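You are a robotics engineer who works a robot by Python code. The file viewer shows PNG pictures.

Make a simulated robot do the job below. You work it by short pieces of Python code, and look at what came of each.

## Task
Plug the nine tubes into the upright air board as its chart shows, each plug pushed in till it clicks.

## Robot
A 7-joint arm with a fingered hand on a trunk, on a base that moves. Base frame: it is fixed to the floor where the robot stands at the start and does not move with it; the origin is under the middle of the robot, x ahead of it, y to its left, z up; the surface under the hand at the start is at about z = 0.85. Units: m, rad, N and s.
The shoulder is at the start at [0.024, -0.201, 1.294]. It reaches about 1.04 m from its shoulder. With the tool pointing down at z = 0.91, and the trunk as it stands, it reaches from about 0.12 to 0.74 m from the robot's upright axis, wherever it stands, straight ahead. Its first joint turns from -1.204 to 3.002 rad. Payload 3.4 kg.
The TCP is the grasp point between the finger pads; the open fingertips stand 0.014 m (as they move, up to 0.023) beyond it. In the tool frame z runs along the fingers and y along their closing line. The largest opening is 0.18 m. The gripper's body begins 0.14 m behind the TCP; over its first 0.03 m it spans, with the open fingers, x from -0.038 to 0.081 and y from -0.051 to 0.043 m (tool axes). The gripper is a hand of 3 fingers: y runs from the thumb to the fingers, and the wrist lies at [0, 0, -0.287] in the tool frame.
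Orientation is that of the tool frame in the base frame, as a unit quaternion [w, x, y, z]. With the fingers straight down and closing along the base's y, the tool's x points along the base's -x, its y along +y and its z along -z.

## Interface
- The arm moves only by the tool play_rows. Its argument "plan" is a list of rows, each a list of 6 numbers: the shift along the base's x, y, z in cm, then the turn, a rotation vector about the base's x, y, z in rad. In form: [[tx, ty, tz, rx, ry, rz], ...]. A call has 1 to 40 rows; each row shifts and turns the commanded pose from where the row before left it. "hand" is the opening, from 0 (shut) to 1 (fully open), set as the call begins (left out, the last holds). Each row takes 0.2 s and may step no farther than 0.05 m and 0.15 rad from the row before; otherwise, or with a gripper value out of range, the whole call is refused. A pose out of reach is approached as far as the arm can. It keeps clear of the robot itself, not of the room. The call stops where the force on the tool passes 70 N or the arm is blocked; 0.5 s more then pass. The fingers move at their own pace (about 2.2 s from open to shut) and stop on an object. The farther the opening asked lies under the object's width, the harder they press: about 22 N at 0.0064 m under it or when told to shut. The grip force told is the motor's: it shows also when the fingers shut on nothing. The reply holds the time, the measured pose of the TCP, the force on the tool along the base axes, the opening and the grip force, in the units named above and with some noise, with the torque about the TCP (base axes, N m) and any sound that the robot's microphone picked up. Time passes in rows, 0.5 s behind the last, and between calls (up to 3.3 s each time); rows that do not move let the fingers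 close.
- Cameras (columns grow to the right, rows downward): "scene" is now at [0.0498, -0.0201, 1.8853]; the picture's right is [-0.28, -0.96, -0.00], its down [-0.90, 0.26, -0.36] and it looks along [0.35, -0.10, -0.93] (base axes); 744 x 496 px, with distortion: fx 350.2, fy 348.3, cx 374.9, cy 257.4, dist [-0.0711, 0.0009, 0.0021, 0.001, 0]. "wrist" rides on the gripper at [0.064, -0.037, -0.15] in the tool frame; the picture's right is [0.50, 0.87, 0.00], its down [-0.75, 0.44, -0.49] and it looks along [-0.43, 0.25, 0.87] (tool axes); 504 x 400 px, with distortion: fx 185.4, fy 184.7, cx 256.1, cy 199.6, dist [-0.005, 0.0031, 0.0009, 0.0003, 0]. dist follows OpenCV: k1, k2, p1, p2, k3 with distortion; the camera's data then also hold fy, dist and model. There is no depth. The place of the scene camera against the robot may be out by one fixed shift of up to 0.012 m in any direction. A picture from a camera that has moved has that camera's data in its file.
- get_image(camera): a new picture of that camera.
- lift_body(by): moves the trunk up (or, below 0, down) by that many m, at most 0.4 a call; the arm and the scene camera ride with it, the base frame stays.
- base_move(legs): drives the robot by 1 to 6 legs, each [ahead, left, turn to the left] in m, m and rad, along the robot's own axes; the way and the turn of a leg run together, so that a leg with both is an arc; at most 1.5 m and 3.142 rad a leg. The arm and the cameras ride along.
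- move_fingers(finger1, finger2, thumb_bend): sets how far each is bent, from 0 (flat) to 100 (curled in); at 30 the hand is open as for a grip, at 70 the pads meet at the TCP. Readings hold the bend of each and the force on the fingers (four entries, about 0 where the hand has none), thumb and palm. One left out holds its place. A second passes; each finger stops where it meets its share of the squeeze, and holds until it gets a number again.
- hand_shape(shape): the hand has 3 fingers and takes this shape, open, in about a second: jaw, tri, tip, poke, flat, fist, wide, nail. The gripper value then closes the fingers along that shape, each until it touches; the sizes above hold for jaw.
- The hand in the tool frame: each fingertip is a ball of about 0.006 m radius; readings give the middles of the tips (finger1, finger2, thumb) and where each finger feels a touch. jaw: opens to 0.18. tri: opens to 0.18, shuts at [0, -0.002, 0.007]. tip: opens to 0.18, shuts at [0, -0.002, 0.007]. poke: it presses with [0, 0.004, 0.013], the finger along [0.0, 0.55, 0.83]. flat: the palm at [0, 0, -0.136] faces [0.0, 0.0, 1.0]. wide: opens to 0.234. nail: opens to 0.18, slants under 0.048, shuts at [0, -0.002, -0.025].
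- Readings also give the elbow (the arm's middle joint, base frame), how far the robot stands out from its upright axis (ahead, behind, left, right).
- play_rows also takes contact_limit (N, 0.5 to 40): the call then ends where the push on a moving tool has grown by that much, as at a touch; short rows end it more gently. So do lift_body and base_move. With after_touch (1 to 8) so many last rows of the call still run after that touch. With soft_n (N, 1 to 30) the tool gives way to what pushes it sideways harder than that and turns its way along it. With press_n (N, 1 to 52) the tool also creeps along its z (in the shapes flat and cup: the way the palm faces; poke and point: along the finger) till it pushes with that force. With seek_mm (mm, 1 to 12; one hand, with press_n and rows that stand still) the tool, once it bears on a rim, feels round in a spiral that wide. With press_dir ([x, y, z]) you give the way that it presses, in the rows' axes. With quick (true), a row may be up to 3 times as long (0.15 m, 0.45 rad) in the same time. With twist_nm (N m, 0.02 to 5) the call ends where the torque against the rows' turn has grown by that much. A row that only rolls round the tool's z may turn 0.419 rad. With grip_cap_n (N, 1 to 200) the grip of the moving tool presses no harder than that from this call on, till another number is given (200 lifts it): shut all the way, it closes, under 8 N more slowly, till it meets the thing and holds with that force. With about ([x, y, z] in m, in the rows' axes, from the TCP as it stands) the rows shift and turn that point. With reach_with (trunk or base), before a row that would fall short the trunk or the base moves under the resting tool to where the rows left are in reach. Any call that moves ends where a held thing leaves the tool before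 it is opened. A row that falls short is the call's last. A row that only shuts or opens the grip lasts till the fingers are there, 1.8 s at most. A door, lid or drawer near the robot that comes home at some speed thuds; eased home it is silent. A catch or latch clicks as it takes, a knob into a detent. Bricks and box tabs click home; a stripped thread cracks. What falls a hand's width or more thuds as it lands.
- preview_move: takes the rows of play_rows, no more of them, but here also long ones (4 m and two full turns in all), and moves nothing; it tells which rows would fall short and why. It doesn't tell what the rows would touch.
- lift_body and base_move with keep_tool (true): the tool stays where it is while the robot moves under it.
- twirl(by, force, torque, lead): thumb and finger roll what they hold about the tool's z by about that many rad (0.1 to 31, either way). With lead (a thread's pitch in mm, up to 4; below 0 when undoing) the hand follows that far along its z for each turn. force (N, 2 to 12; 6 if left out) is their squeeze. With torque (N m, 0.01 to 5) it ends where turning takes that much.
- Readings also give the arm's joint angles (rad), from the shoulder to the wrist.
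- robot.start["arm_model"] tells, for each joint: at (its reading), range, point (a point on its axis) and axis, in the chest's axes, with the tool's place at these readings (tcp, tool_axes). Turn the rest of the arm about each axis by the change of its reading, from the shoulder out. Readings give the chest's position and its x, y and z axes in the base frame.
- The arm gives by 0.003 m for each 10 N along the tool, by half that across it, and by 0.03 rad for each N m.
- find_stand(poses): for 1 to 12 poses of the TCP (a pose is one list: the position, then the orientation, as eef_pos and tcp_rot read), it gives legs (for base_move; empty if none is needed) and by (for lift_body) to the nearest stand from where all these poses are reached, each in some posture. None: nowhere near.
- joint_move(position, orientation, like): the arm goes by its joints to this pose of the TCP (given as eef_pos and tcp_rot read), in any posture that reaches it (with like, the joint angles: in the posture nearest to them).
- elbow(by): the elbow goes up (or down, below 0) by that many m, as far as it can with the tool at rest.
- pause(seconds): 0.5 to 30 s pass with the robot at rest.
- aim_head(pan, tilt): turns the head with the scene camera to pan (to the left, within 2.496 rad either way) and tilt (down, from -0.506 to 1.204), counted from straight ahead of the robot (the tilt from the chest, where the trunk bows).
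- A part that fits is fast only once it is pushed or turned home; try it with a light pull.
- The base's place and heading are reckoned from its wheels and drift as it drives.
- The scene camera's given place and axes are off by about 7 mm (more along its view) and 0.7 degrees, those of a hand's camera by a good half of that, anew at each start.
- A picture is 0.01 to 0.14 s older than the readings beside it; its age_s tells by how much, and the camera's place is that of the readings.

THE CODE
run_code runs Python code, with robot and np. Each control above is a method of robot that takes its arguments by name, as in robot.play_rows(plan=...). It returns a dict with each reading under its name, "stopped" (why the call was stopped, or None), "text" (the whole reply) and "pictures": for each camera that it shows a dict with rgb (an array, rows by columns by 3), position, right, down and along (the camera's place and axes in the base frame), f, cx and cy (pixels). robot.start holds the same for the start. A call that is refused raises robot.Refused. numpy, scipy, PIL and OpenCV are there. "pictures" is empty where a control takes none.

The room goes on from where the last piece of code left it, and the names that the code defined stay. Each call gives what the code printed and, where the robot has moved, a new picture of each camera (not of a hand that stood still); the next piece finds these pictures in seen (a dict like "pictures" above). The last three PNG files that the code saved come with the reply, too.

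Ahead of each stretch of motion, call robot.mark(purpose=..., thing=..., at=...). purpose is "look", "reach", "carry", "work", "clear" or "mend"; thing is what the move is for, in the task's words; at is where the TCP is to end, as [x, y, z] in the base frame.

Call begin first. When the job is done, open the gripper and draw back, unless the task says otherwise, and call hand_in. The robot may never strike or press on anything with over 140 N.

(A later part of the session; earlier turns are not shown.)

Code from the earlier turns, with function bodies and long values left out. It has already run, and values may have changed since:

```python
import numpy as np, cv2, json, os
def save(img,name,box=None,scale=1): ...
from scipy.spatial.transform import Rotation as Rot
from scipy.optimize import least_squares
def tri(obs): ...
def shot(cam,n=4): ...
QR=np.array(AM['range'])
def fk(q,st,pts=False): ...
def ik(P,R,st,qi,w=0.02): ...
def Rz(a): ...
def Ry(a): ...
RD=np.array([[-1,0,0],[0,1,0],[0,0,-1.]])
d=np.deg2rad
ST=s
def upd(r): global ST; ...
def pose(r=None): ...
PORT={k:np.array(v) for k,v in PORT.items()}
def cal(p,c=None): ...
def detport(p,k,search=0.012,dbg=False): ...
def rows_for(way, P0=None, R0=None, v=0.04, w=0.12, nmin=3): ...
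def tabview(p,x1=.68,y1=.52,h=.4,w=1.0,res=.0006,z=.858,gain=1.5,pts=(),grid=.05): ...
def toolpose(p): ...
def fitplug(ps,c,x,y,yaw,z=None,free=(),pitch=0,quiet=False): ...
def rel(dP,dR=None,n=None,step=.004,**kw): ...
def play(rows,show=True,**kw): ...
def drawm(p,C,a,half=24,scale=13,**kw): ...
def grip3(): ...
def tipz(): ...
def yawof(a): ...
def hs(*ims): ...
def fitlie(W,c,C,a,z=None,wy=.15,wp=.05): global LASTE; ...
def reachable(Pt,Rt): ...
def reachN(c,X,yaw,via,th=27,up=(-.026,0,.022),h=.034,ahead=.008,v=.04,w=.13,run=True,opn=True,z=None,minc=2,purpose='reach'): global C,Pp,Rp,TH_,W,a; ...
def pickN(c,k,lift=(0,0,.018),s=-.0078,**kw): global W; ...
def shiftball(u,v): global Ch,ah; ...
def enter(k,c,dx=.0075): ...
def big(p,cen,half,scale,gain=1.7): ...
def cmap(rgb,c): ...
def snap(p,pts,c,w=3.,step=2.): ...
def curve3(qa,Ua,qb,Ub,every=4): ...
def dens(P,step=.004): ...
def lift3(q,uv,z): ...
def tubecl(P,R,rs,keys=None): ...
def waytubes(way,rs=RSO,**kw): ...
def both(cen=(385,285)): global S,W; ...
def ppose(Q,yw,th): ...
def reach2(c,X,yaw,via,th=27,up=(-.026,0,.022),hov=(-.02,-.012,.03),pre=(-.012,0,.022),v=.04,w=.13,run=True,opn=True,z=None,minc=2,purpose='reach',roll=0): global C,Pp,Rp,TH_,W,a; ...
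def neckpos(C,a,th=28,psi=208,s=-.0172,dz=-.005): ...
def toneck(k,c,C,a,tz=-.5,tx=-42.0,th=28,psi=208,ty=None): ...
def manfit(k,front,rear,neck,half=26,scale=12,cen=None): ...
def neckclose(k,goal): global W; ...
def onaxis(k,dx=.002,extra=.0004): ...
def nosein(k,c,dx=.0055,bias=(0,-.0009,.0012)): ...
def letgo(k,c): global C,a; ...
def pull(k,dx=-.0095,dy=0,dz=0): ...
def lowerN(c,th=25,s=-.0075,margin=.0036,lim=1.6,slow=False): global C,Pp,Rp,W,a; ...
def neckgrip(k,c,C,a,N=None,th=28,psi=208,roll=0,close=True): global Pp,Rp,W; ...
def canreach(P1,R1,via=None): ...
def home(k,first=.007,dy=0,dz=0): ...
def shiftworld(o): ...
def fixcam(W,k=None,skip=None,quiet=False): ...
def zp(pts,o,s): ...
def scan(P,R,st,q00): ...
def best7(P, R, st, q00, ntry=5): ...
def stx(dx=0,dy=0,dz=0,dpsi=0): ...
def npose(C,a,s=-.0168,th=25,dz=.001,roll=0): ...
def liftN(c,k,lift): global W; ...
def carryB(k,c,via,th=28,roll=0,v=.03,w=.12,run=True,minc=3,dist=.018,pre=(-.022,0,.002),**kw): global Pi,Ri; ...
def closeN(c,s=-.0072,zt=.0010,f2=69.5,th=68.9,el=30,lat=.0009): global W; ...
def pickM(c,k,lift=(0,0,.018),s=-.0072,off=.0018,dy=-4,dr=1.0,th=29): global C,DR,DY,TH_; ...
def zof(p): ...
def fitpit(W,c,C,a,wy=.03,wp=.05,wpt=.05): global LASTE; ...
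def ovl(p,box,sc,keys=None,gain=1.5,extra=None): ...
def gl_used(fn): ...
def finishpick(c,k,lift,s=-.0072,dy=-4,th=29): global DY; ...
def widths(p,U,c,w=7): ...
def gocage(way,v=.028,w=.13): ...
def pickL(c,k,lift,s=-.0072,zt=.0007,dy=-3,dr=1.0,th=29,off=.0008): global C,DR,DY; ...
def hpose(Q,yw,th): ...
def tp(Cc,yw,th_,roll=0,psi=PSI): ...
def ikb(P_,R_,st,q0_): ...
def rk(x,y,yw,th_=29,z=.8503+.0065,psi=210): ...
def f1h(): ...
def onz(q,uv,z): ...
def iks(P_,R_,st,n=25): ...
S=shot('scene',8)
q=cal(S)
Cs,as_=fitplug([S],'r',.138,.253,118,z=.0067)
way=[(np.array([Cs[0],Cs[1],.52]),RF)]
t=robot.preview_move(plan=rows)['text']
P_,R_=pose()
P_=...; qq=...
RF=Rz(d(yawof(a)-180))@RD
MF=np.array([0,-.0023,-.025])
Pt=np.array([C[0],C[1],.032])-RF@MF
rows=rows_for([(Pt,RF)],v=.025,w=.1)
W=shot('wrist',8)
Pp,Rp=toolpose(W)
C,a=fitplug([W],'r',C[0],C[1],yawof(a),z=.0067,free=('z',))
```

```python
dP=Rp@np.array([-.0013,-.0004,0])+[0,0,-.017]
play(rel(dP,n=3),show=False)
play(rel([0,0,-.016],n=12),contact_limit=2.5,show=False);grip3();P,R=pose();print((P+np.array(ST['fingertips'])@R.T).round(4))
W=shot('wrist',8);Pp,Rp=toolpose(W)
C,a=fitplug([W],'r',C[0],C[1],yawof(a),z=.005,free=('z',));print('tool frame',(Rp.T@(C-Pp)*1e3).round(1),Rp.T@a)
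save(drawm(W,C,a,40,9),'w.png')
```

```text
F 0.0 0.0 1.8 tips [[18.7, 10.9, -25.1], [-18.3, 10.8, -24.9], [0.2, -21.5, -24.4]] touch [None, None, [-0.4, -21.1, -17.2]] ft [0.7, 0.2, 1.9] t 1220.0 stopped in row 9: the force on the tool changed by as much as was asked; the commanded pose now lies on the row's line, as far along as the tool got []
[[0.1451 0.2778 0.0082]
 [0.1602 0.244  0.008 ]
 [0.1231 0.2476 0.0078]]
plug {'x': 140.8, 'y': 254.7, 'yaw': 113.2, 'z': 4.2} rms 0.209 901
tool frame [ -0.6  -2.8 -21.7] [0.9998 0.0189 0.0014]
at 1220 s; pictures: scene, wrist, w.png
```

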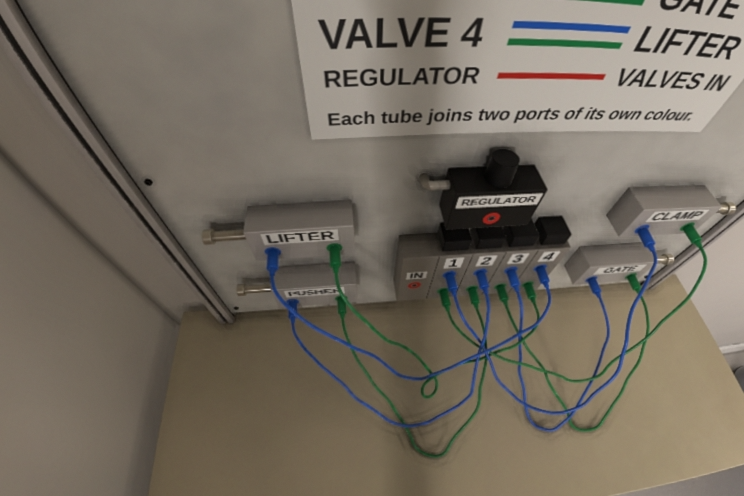

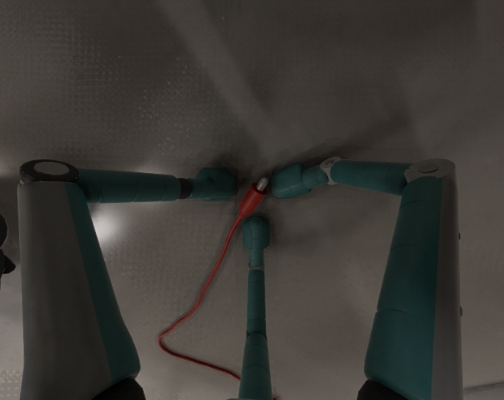

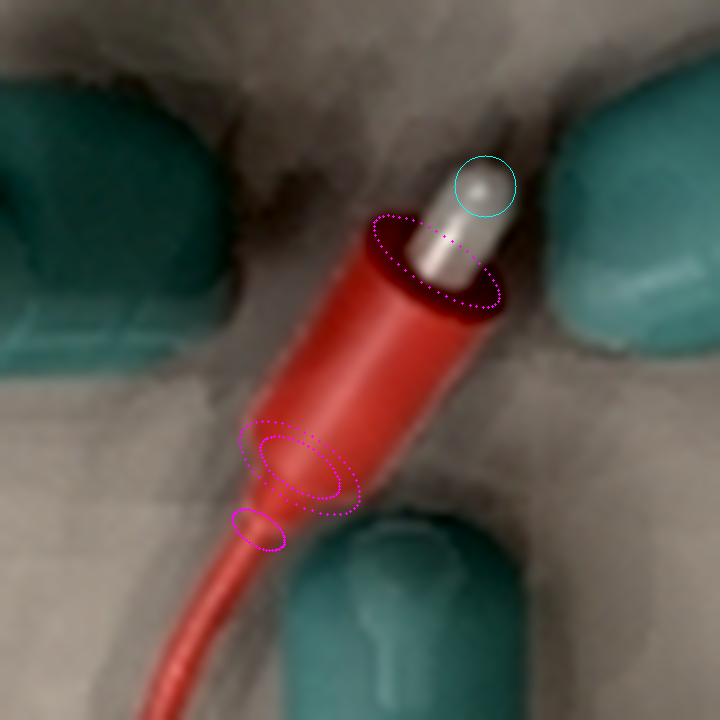

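```python
play([[0]*6]*8,hand=0,grip_cap_n=6,press_n=3,show=False);grip3();print(ST['finger_gap'],ST['grip_force'],ST['finger forces'])
W=shot('wrist',8);Pp,Rp=toolpose(W)
Cq,aq=fitplug([W],'r',C[0],C[1],yawof(a),z=.005,free=('z','pitch'));print('tool frame',(Rp.T@(Cq-Pp)*1e3).round(1),Rp.T@aq)
save(drawm(W,Cq,aq,40,9),'w.png')
```

```text
F 2.6 4.8 9.8 tips [[10.0, 5.9, -26.7], [-11.1, 6.3, -26.3], [-0.4, -13.9, -24.8]] touch [[9.7, 2.2, -26.5], [-8.6, 3.5, -25.2], [-0.5, -10.6, -23.0]] ft [-0.33, -1.03, 3.78] t 1223.2  []
0.0147 6.2 [2.6, 4.8, 0.1, 0.0, 9.8, 0.0]
plug {'x': 135.7, 'y': 259.2, 'yaw': 126.1, 'z': 12.5, 'pitch': 25.3} rms 0.254 729
tool frame [  4.5  -5.5 -31.8] [ 0.8857 -0.1889 -0.424 ]
at 1223 s; pictures: scene, wrist, w.png
```

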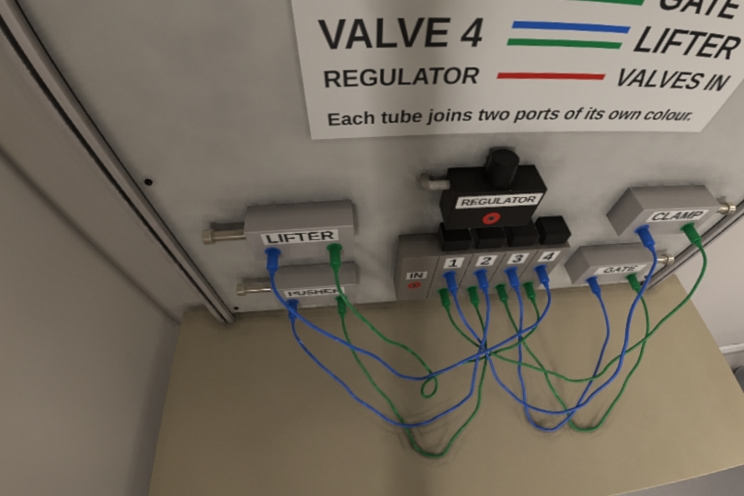

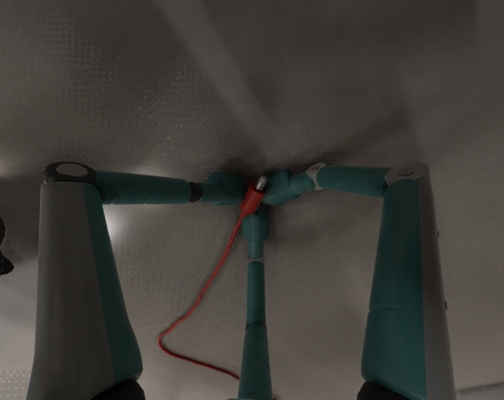

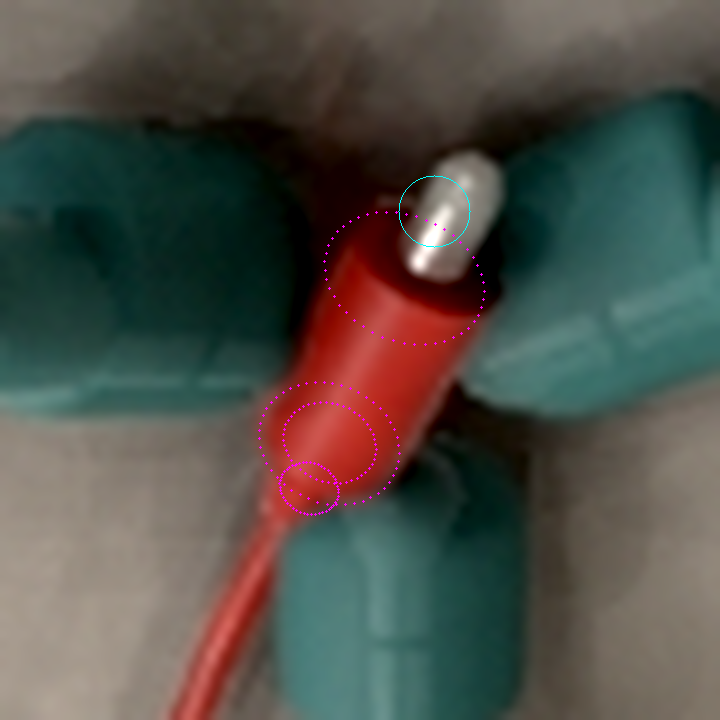

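```python
robot.mark(purpose='mend',thing='carry the red tube back to the table',at=[.36,.0,1.4])
play(rel([0,0,.032],n=4)+rel([0,0,.03],n=2),show=False);grip3();print(ST['finger_gap'],ST['grip_force'],ST['finger forces'])
W=shot('wrist',8);Pp,Rp=toolpose(W);W_n0=W
save(big(W,(255,197),(45,40),9),'w.png')
```

```text
F 2.0 3.3 5.2 tips [[10.7, 6.3, -25.1], [-10.5, 5.7, -24.6], [-0.4, -13.9, -24.8]] touch [[10.3, 0.4, -26.1], [-9.4, 2.3, -26.4], [0.0, -10.0, -26.0]] ft [0.1, 0.0, 0.0] t 1224.9  []
0.0147 3.7 [2.0, 3.3, 0.0, 0.0, 5.2, 0.0]
origin 210 157 scale 9
at 1225 s; pictures: scene, wrist, w.png
```

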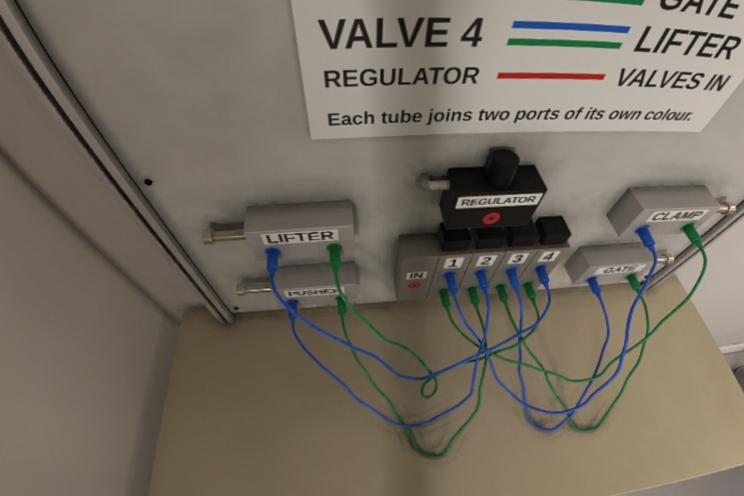

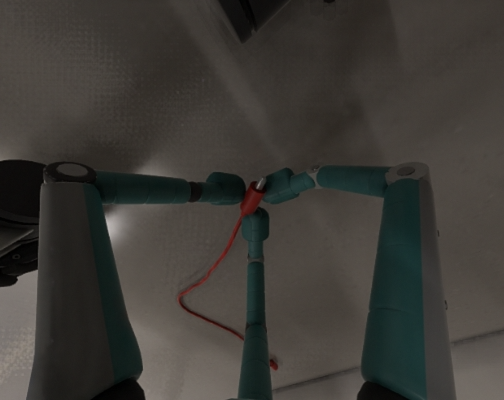

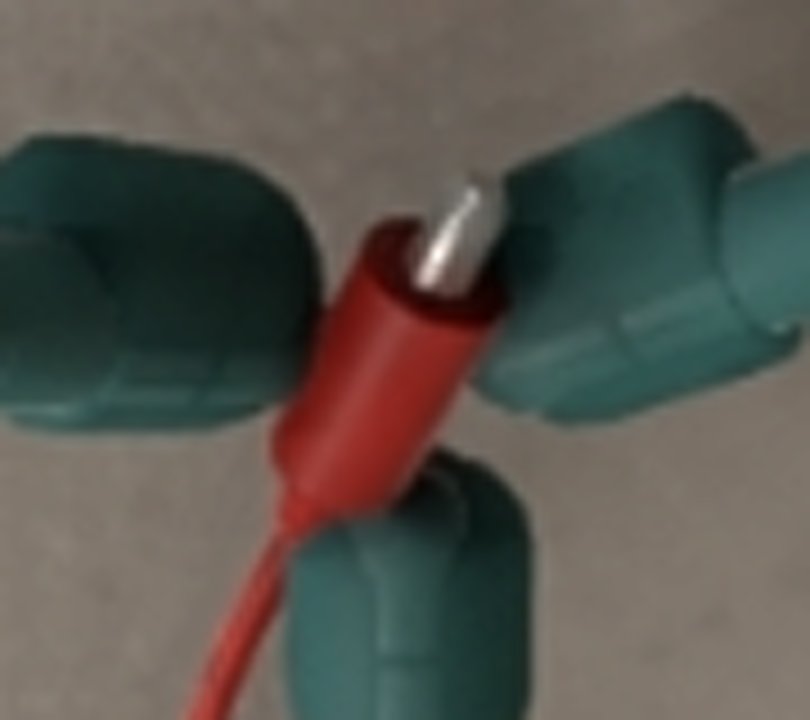

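```python
def redcen(p):
    im=p['rgb'][170:225,232:280].astype(float);m=np.clip((im[...,0]-im[...,1])/(im[...,0]+im[...,1]+8)-.2,0,.3);m[46:]=0;yy,xx=np.mgrid[:55,:48]
    n=(im.sum(2)>230)&(abs(im[...,0]-im[...,1])<18);
    return np.array([(m*xx).sum()/m.sum(),(m*yy).sum()/m.sum(),m.sum()/.3]).round(2)
print(redcen(W_n0))
upd(robot.pause(seconds=4));grip3();print(ST['finger_gap'],ST['grip_force'])
W=shot('wrist',8);print(redcen(W));save(hs(big(W_n0,(255,197),(35,35),9),big(W,(255,197),(35,35),9)),'w.png')
```

```text
[ 19.07  29.3  412.45]
  F 2.0 3.3 5.1 tips [[10.7, 6.3, -25.1], [-10.5, 5.7, -24.6], [-0.4, -13.9, -24.8]] touch [[8.8, 1.1, -26.0], [-8.7, 3.0, -26.4], [0.2, -10.4, -26.1]] ft [0.11, -0.02, -0.36] t 1228.9  []
0.0147 3.8
[ 19.09  29.31 412.23]
origin 220 162 scale 9
origin 220 162 scale 9
at 1229 s; pictures: scene, wrist, w.png
```

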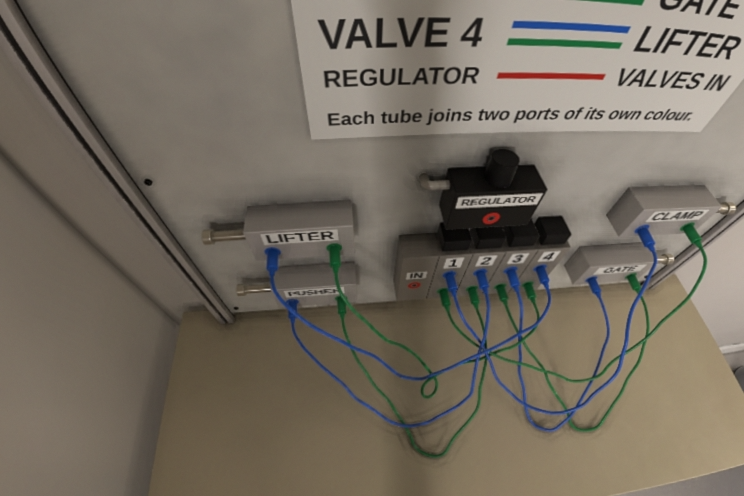

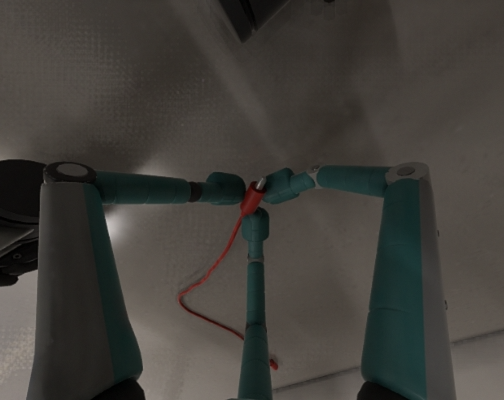

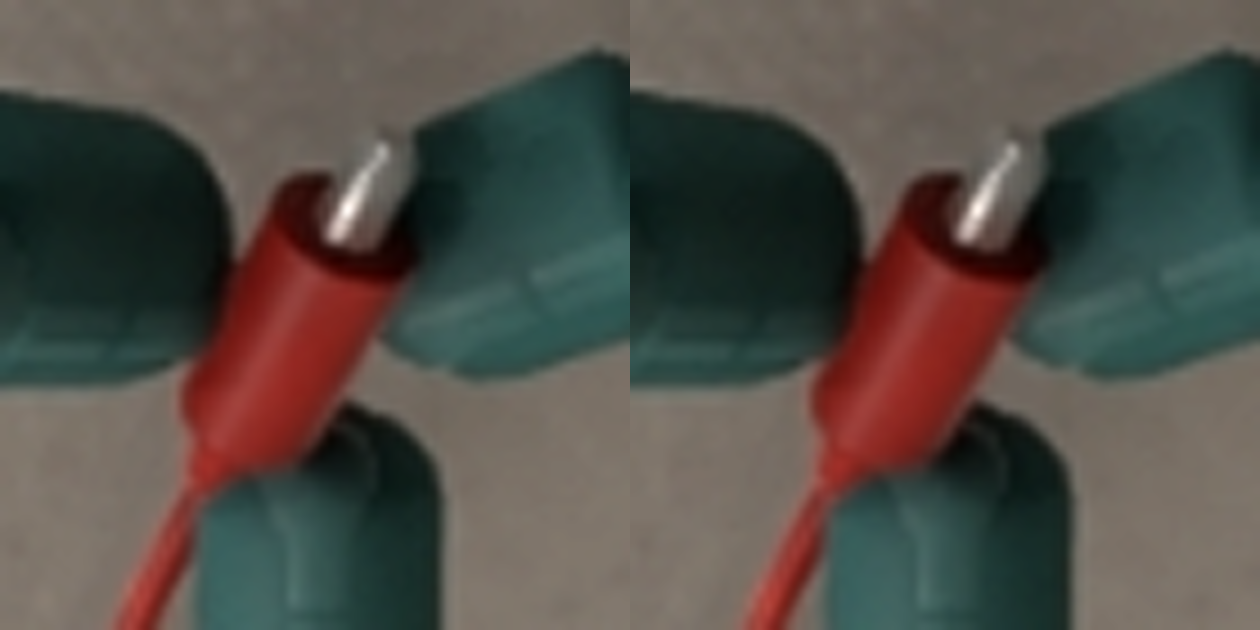

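```python
upd(robot.lift_body(by=.39));print(ST['stopped'],pose()[0],ST['joint angles'],ST['elbow'],ST['chest position'],ST['trunk travel left (down, up)']);grip3();print(ST['finger_gap'],ST['grip_force'])
W=shot('wrist',3);print(redcen(W));save(hs(big(W_n0,(255,197),(35,35),9),big(W,(255,197),(35,35),9)),'w.png')
```

```text
None [0.141  0.2559 0.4321] [0.141, -0.061, -0.983, 0.953, 0.082, -1.08, 0.518] [-0.0861, 0.0576, 0.918] [-0.1727, 0.2077, 1.2941] [-0.4, 0.142]
  F 2.0 3.1 5.0 tips [[10.7, 6.3, -25.1], [-10.5, 5.7, -24.6], [-0.4, -13.9, -24.8]] touch [[9.9, 1.6, -26.2], [-9.0, 2.0, -26.2], [0.5, -9.9, -26.2]] ft [1.6, 0.1, 0.0] t 1234.1  []
0.0147 4.4
[ 19.19  28.71 467.74]
origin 220 162 scale 9
origin 220 162 scale 9
at 1235 s; pictures: scene, wrist, w.png
```

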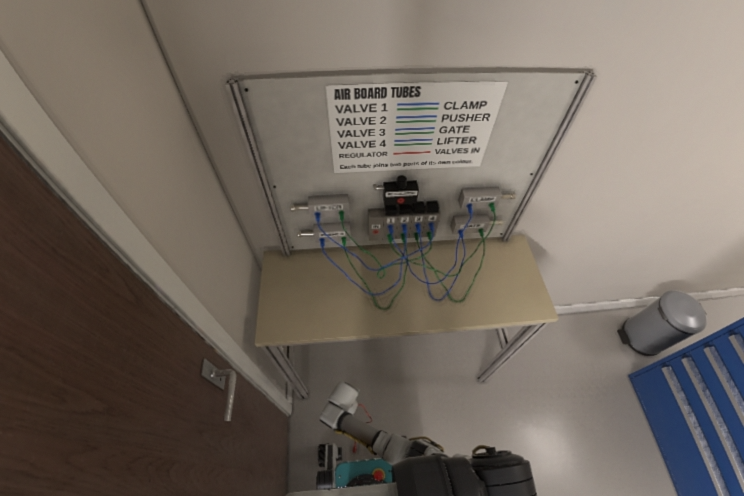

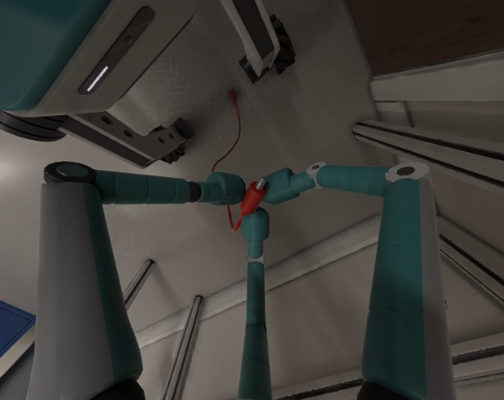

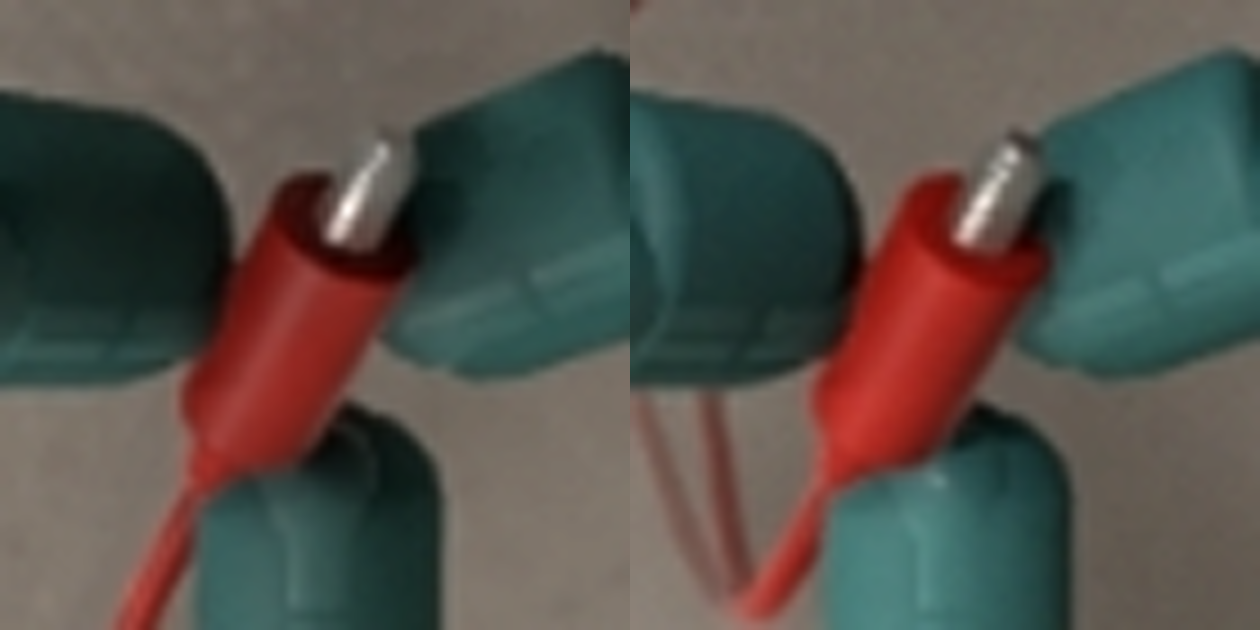

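```python
def RN(yaw,t): return Rz(d(yaw))@Ry(-d(t))@Rz(d(-180))@RD
print((RN(114,0)-pose()[1]).round(2).max())
way=[(np.array([.15,.23,.70]),RN(108,20)),(np.array([.17,.15,1.0]),RN(92,35)),(np.array([.19,.02,1.27]),RN(75,40)),(np.array([.22,-.10,1.40]),RN(62,40))]
rows=rows_for(way,v=.036,w=.1);t=robot.preview_move(plan=rows)['text'];print(len(rows),t[:300])
if 'every row is in reach' in t:
    play(rows,show=False);print(ST['stopped'],pose()[0],ST['joint angles'],ST['elbow']);grip3();print(ST['finger_gap'],ST['grip_force'])
    W=shot('wrist',1);save(hs(big(W_n0,(255,197),(35,35),9),big(W,(255,197),(35,35),9)),'w.png')
```

```text
0.01
32 would fall short: row 16, 17, 18, 19, 20, 21, 22, 23, 24, 25, 26, 27, 28, 29, 30, 31, 32 (row 16: joint 4, 6 at its end (1 is at the shoulder); short by 0.025 m and 0.035 rad; another posture of the arm reaches the last pose; with reach_with the robot looks for a place from which the rows are in rea
at 1236 s; pictures: scene, wrist
```

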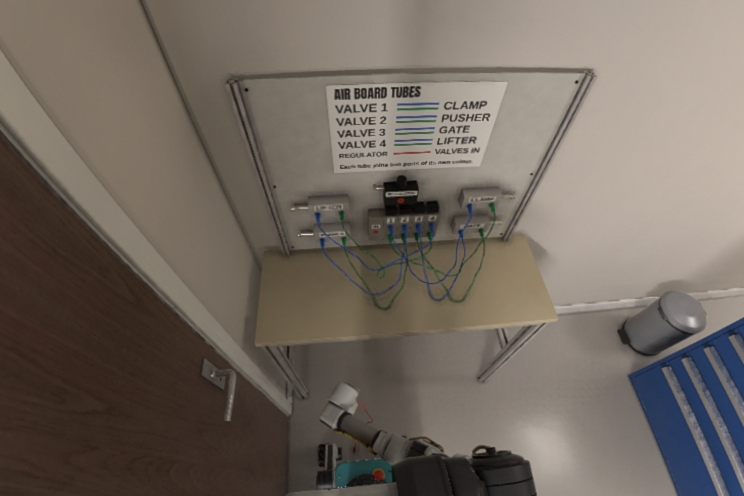

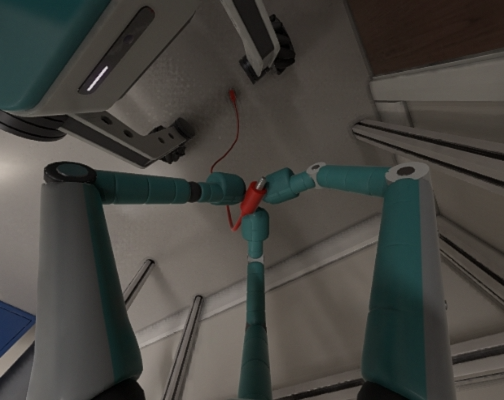

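```python
def track(way,q_,st,**kw):
    P_,R_=pose();out=[]
    for r_ in np.array(rows_for(way,**kw)):
        P_=P_+r_[:3]/100;R_=Rot.from_rotvec(r_[3:]).as_matrix()@R_;q_,e_=ik(P_,R_,st,q_,w=.01);out.append(np.r_[q_,e_,np.minimum(q_-QR[:,0],QR[:,1]-q_).min(),fk(q_,st,True)[2][3]])
    return np.array(out)
P,R=pose();qq=np.array(ST['joint angles'])
for q3 in (-1.5,-1.9,-2.3):
    o=least_squares(lambda q:np.r_[(fk(q,ST)[0]-P)*10,Rot.from_matrix(fk(q,ST)[1]@R.T).as_rotvec()*3,q[2]-q3],qq);T_=track(way,o.x,ST,v=.036,w=.1)
    print(q3,o.x.round(2),fk(o.x,ST,True)[2][3].round(3),'min margin %.2f'%T_[:,8].min(),'row',T_[:,8].argmin(),T_[T_[:,8].argmin(),:7].round(2),'end',T_[-1,:7].round(2),'elbow xmax',T_[:,9].max().round(2))
```

```text
-1.5 [ 0.37  0.08 -1.5   1.02  0.43 -1.01  0.83] [-0.022  0.01   0.933] min margin 0.02 row 15 [ 0.24  0.42 -0.3   2.49  1.22 -1.99  1.06] end [ 2.95  1.41 -2.03  1.93  2.41 -1.63  1.3 ] elbow xmax -0.0
-1.9 [ 0.57  0.1  -1.9   1.07  0.66 -0.9   1.07] [0.038 0.002 0.961] min margin 0.02 row 15 [ 0.24  0.42 -0.3   2.49  1.22 -1.99  1.06] end [ 2.95  1.41 -2.03  1.93  2.41 -1.63  1.3 ] elbow xmax 0.07
-2.3 [ 0.77  0.02 -2.3   1.1   0.85 -0.73  1.31] [0.091 0.024 0.999] min margin 0.02 row 14 [ 2.01  0.82 -2.55  2.49  1.23 -0.41  1.51] end [ 2.95  1.41 -2.03  1.93  2.41 -1.63  1.3 ] elbow xmax 0.15
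at 1236 s; pictures: none, as the robot has not moved
```

```python
way=[(np.array([.165,.285,.70]),RN(108,8)),(np.array([.19,.30,1.0]),RN(98,16)),(np.array([.21,.27,1.27]),RN(84,26)),(np.array([.25,.18,1.41]),RN(66,34))]
for q3 in (-.98,-1.5,-1.9,-2.3):
    o=least_squares(lambda q:np.r_[(fk(q,ST)[0]-P)*10,Rot.from_matrix(fk(q,ST)[1]@R.T).as_rotvec()*3,q[2]-q3],qq);T_=track(way,o.x,ST,v=.036,w=.1)
    print(q3,o.x.round(2),fk(o.x,ST,True)[2][3].round(3),'min margin %.2f'%T_[:,8].min(),'row',T_[:,8].argmin(),T_[T_[:,8].argmin(),:7].round(2),'end',T_[-1,:7].round(2),'elbow xmax',T_[:,9].max().round(2))
rows=rows_for(way,v=.036,w=.1);t=robot.preview_move(plan=rows)['text'];print(len(rows),t[:400])
```

```text
-0.98 [ 0.14 -0.06 -0.98  0.95  0.09 -1.08  0.51] [-0.089  0.059  0.917] min margin 0.02 row 12 [ 0.47  0.2  -1.    2.17  0.71 -1.99  1.13] end [ 1.63  0.51 -0.47  2.06  1.92 -1.99  2.11] elbow xmax 0.21
-1.5 [ 0.37  0.08 -1.5   1.02  0.43 -1.01  0.83] [-0.022  0.01   0.933] min margin 0.02 row 16 [ 0.84  0.27 -0.97  2.31  1.18 -1.99  1.54] end [ 1.63  0.51 -0.47  2.06  1.92 -1.99  2.11] elbow xmax 0.21
-1.9 [ 0.57  0.1  -1.9   1.07  0.66 -0.9   1.07] [0.038 0.002 0.961] min margin 0.16 row 30 [ 1.72  0.62 -0.61  2.06  1.98 -1.85  2.05] end [ 1.72  0.62 -0.61  2.06  1.98 -1.85  2.05] elbow xmax 0.2
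-2.3 [ 0.77  0.02 -2.3   1.1   0.85 -0.73  1.31] [0.091 0.024 0.999] min margin 0.17 row 18 [ 1.7   0.53 -1.56  2.34  1.64 -1.23  1.73] end [ 2.12  0.83 -1.14  2.04  2.17 -1.5   1.88] elbow xmax 0.2
31 every row is in reach
fingertips at the last pose, as now bent (base frame): [[0.255, 0.172, 1.438], [0.247, 0.156, 1.425], [0.233, 0.172, 1.431]]
at 1236 s; pictures: scene, wrist
```

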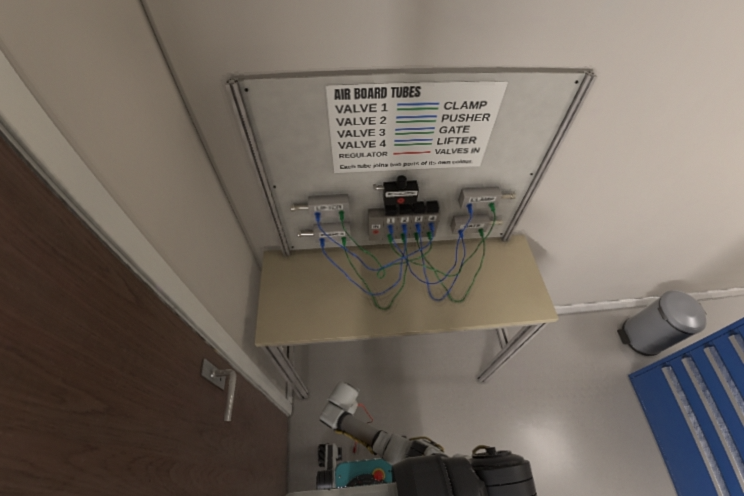

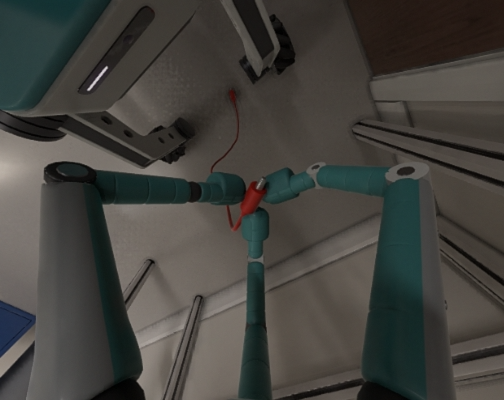

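```python
upd(robot.elbow(by=.07));print(ST['stopped'],ST['joint angles'],ST['elbow'],ST['finger forces'])
way=[(np.array([.165,.285,.70]),RN(108,8)),(np.array([.19,.30,1.0]),RN(98,16)),(np.array([.21,.27,1.26]),RN(84,26)),(np.array([.25,.17,1.385]),RN(68,33)),(np.array([.32,-.04,1.395]),RN(55,38)),(np.array([.375,-.24,1.385]),RN(48,38))]
rows=rows_for(way,v=.04,w=.1);t=robot.preview_move(plan=rows[:40])['text'];print(len(rows),t[:200])
if 'every row is in reach' in t and len(rows)<=40:
    play(rows,show=False);print(ST['stopped'],pose()[0],ST['joint angles'],ST['elbow']);grip3();print(ST['finger_gap'],ST['grip_force'])
    W=shot('wrist',1);save(hs(big(W_n0,(255,197),(35,35),9),big(W,(255,197),(35,35),9)),'w.png')
```

```text
None [0.7, 0.059, -2.154, 1.105, 0.771, -0.812, 1.241] [0.0764, 0.0106, 0.9833] [1.9, 3.5, 0.1, 0.1, 5.0, 0.0]
38 every row is in reach
fingertips at the last pose, as now bent (base frame): [[0.374, -0.249, 1.412], [0.362, -0.262, 1.4], [0.353, -0.242, 1.407]]
None [ 0.3754 -0.238   1.3866] [1.836, 1.199, -0.909, 1.473, 1.915, -1.864, 1.239] [0.0002, -0.3438, 1.3526]
  F 0.9 3.4 3.7 tips [[11.7, 5.2, -25.4], [-11.5, 5.7, -26.3], [-0.3, -12.5, -26.2]] touch [[10.4, 1.7, -26.7], [-8.1, 3.6, -26.3], [-0.1, -8.2, -26.9]] ft [-0.1, 0.8, 0.0] t 1246.7  []
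0.0143 4.0
origin 220 162 scale 9
origin 220 162 scale 9
at 1247 s; pictures: scene, wrist, w.png
```

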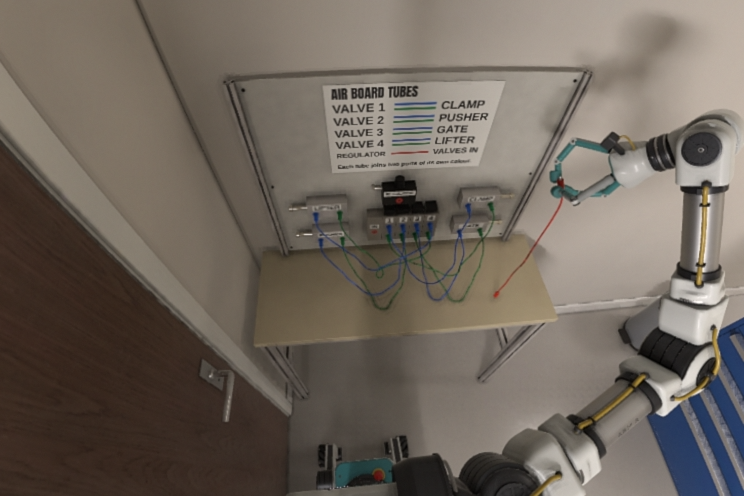

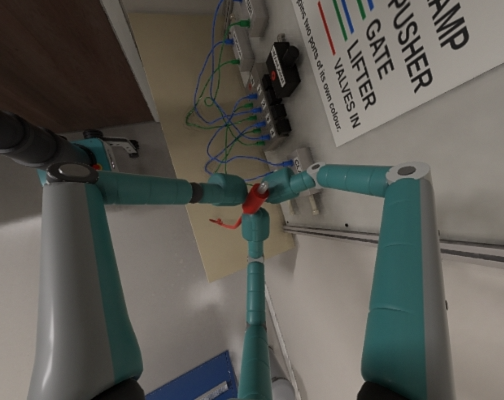

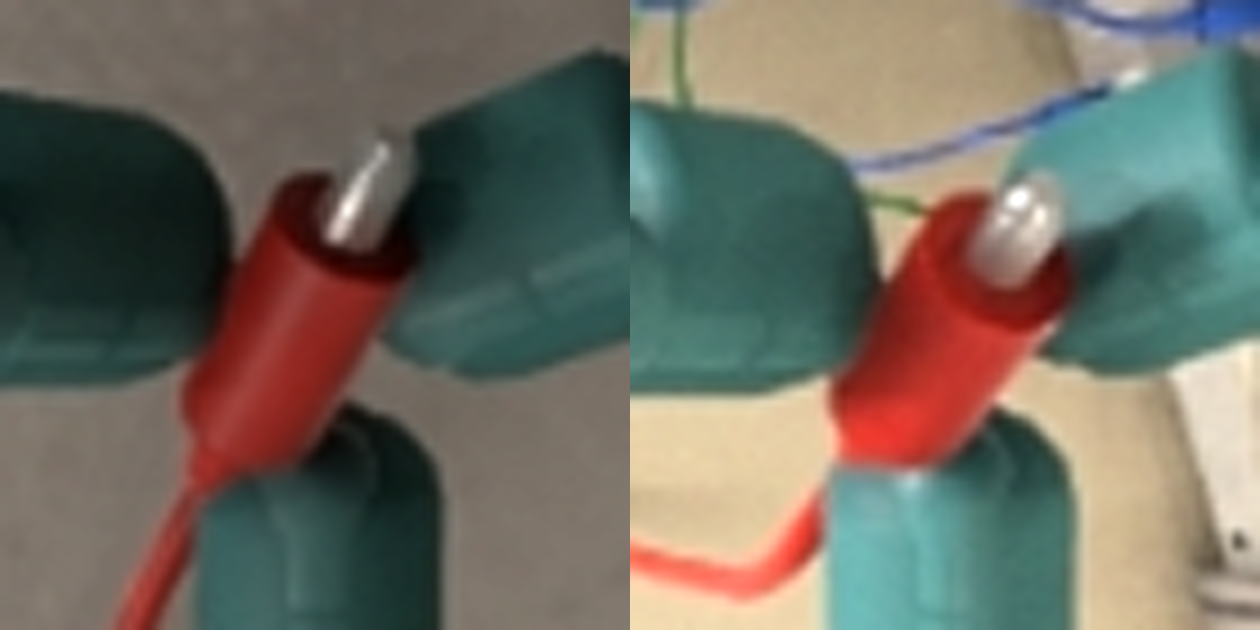

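```python
XB,er=tri([(cal(seen['scene']),np.array([496.,295])),(cal(seen['wrist']),np.array([211.,220]))]);P,R=pose();print(XB,er)
off=np.clip(XB[:2]-P[:2],-.06,.06)*.6+np.array([-.03,-.035])*.4;zB=float(np.clip(XB[2],.875,.97));hz=P[2]-(zB-.865)
yB=-.31;xh=.38-off[0]
def TT(X,R_): return (np.array(X)-R_@MF,R_)
way=[(np.array([xh,yB-off[1],hz+.01]),RN(54,38)),TT((.385,yB+.13,min(hz+.025,1.345)-.04),RN(68,38)),TT((.37,yB+.27,1.18),RN(82,34)),TT((.355,yB+.41,1.035),RN(90,22)),TT((.345,yB+.505,.92),RN(91,3)),TT((.343,yB+.53,.8503+.017),RN(91,-6))]
rows=rows_for(way,v=.034,w=.1);print(len(rows),off,hz)
T_=track(way,np.array(ST['joint angles']),ST,v=.034,w=.1);print(T_[:,7].max(),T_[:,8].min())
robot.mark(purpose='mend',thing='lay the red tube along the table front',at=way[-1][0].round(3).tolist())
play(rows,show=False);print(ST['stopped'],pose()[0],ST['joint angles']);grip3();tipz()
S=shot('scene',2);save(tabview(cal(S),x1=.64,y1=.45,h=.40,w=.95,res=.0007,z=.854),'s.png')
```

```text
[ 0.3613 -0.2636  0.9187] [array([1.7, 1.1]), array([ 0.9, -1.7])]
26 [-0.0204 -0.0294] 1.3329367167523811
1.2675132488107221e-05 0.12838775742703845
None [0.3439 0.2162 0.8416] [1.258, 0.339, -1.62, 1.763, 1.216, -1.576, 1.431]
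  F 2.2 4.5 4.6 tips [[8.1, 5.1, -26.0], [-9.7, 6.2, -25.1], [0.1, -12.1, -25.8]] touch [[7.7, 2.8, -26.9], [-8.2, 3.6, -25.9], [-0.1, -7.9, -25.9]] ft [-0.1, -0.2, -0.8] t 1253.7  []
  tip heights (eef) [16.4 17.2 16.9]
at 1254 s; pictures: scene, wrist, s.png
```

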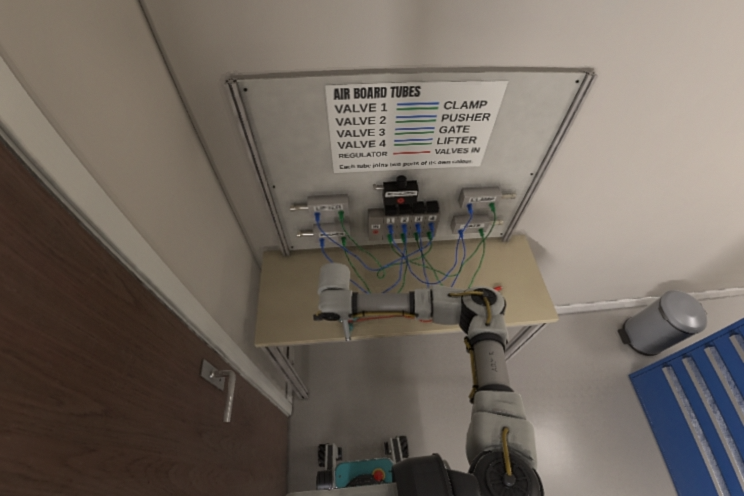

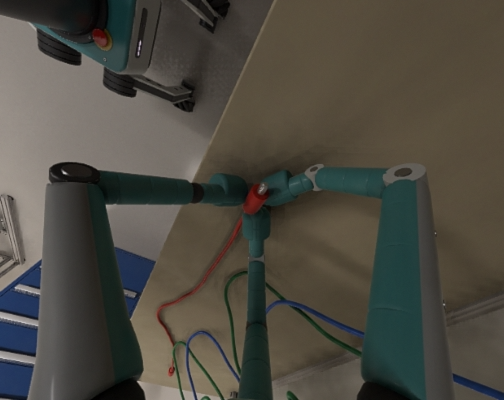

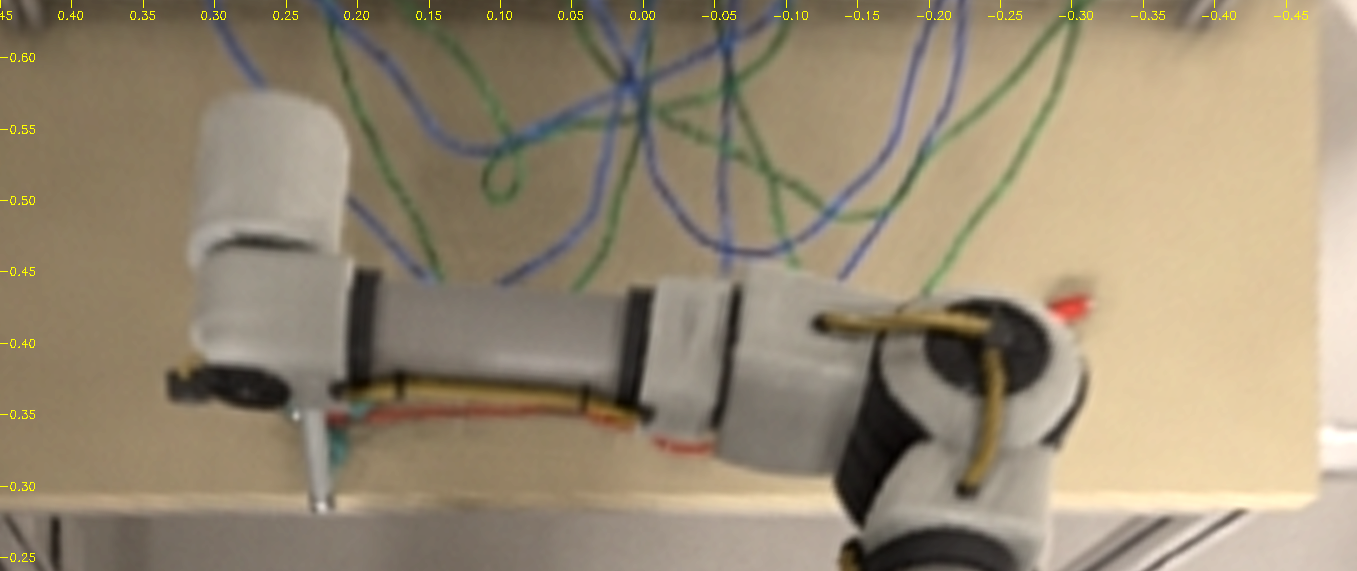

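```python
W=shot('wrist',8);S=shot('scene',8)
save(cv2.resize(np.clip(W['rgb'][240:400,130:290]*2.0,0,255).astype(np.uint8),None,fx=7,fy=7,interpolation=cv2.INTER_CUBIC),'w.png')
save(tabview(cal(W),x1=.52,y1=.25,h=.25,w=.62,res=.0005,z=.8525,gain=2),'s.png')
```

```text
at 1254 s; pictures: w.png, s.png
```

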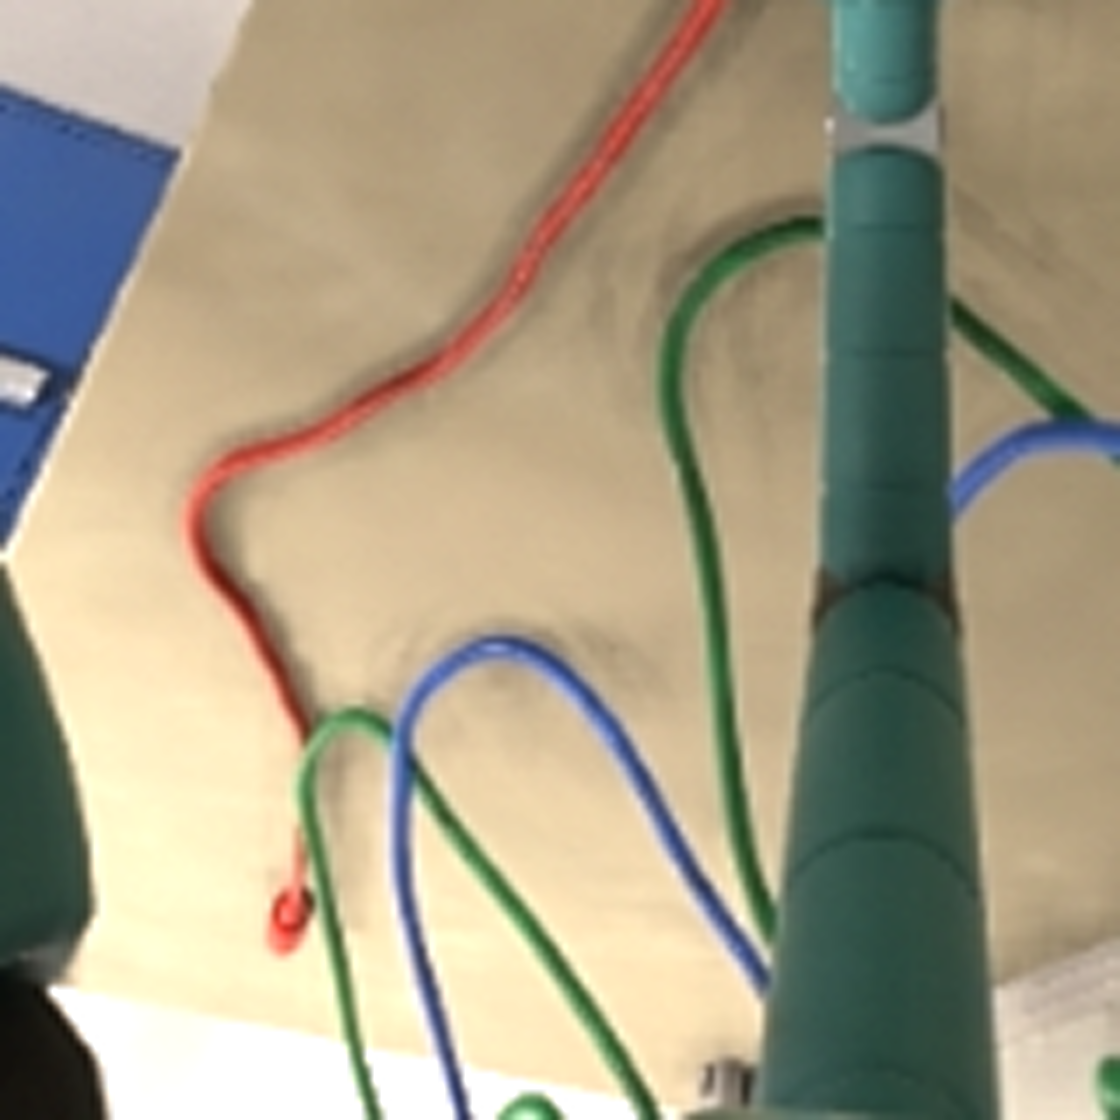

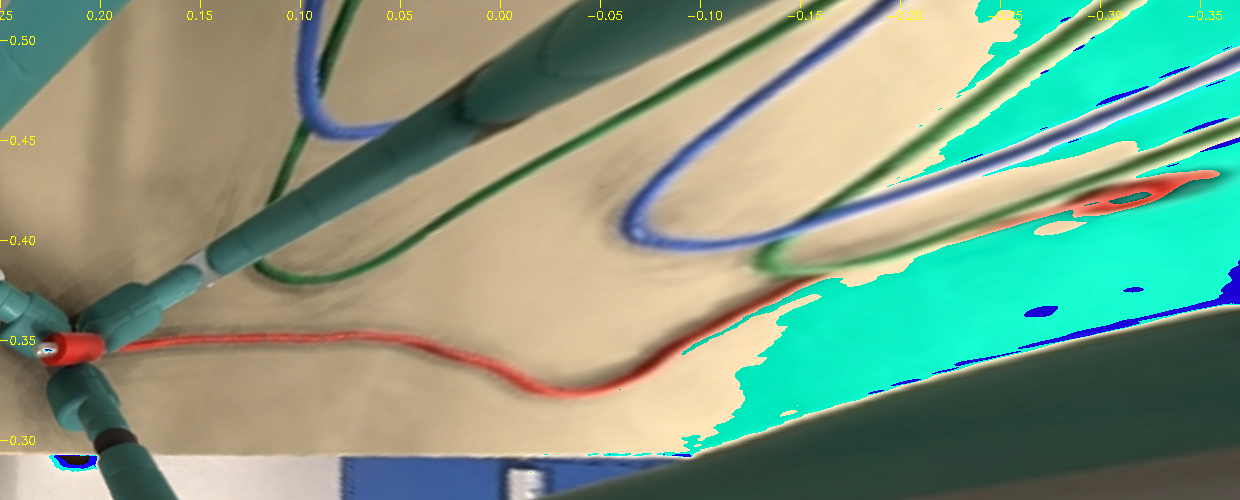

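```python
play(rel([0,.002,-.012],n=6),contact_limit=1.5,show=False);grip3();tipz()
robot.mark(purpose='clear',thing='red tube plug',at=[.344,.19,.91])
play([[0]*6]*3,hand=.17,show=False,grip_cap_n=40);grip3()
W=shot('wrist',6);Pp,Rp=toolpose(W);C,a=fitplug([W],'r',.344,.218,91,free=('pitch',));save(drawm(W,C,a,40,9),'w.png')
```

```text
F 3.3 5.6 6.6 tips [[9.2, 5.6, -25.3], [-9.7, 6.2, -25.1], [-0.2, -11.9, -24.8]] touch [[8.4, 3.3, -26.8], [-8.1, 3.8, -25.2], [-0.1, -7.5, -25.6]] ft [-0.3, 0.0, 1.0] t 1255.6 stopped in row 6: the force on the tool changed by as much as was asked; the commanded pose now lies on the row's line, as far along as the tool got []
  tip heights (eef) [6.5 8.1 6.9]
  F 0.6 0.0 0.8 tips [[17.6, 9.7, -25.1], [-19.2, 11.2, -24.6], [0.6, -21.3, -24.8]] touch [[18.7, 10.7, -19.1], None, [3.9, -20.2, -18.0]] ft [0.13, -0.38, 0.96] t 1257.4  []
plug {'x': 340.1, 'y': 223.4, 'yaw': 98.6, 'pitch': 1.4} rms 0.188 907
at 1258 s; pictures: scene, wrist, w.png
```

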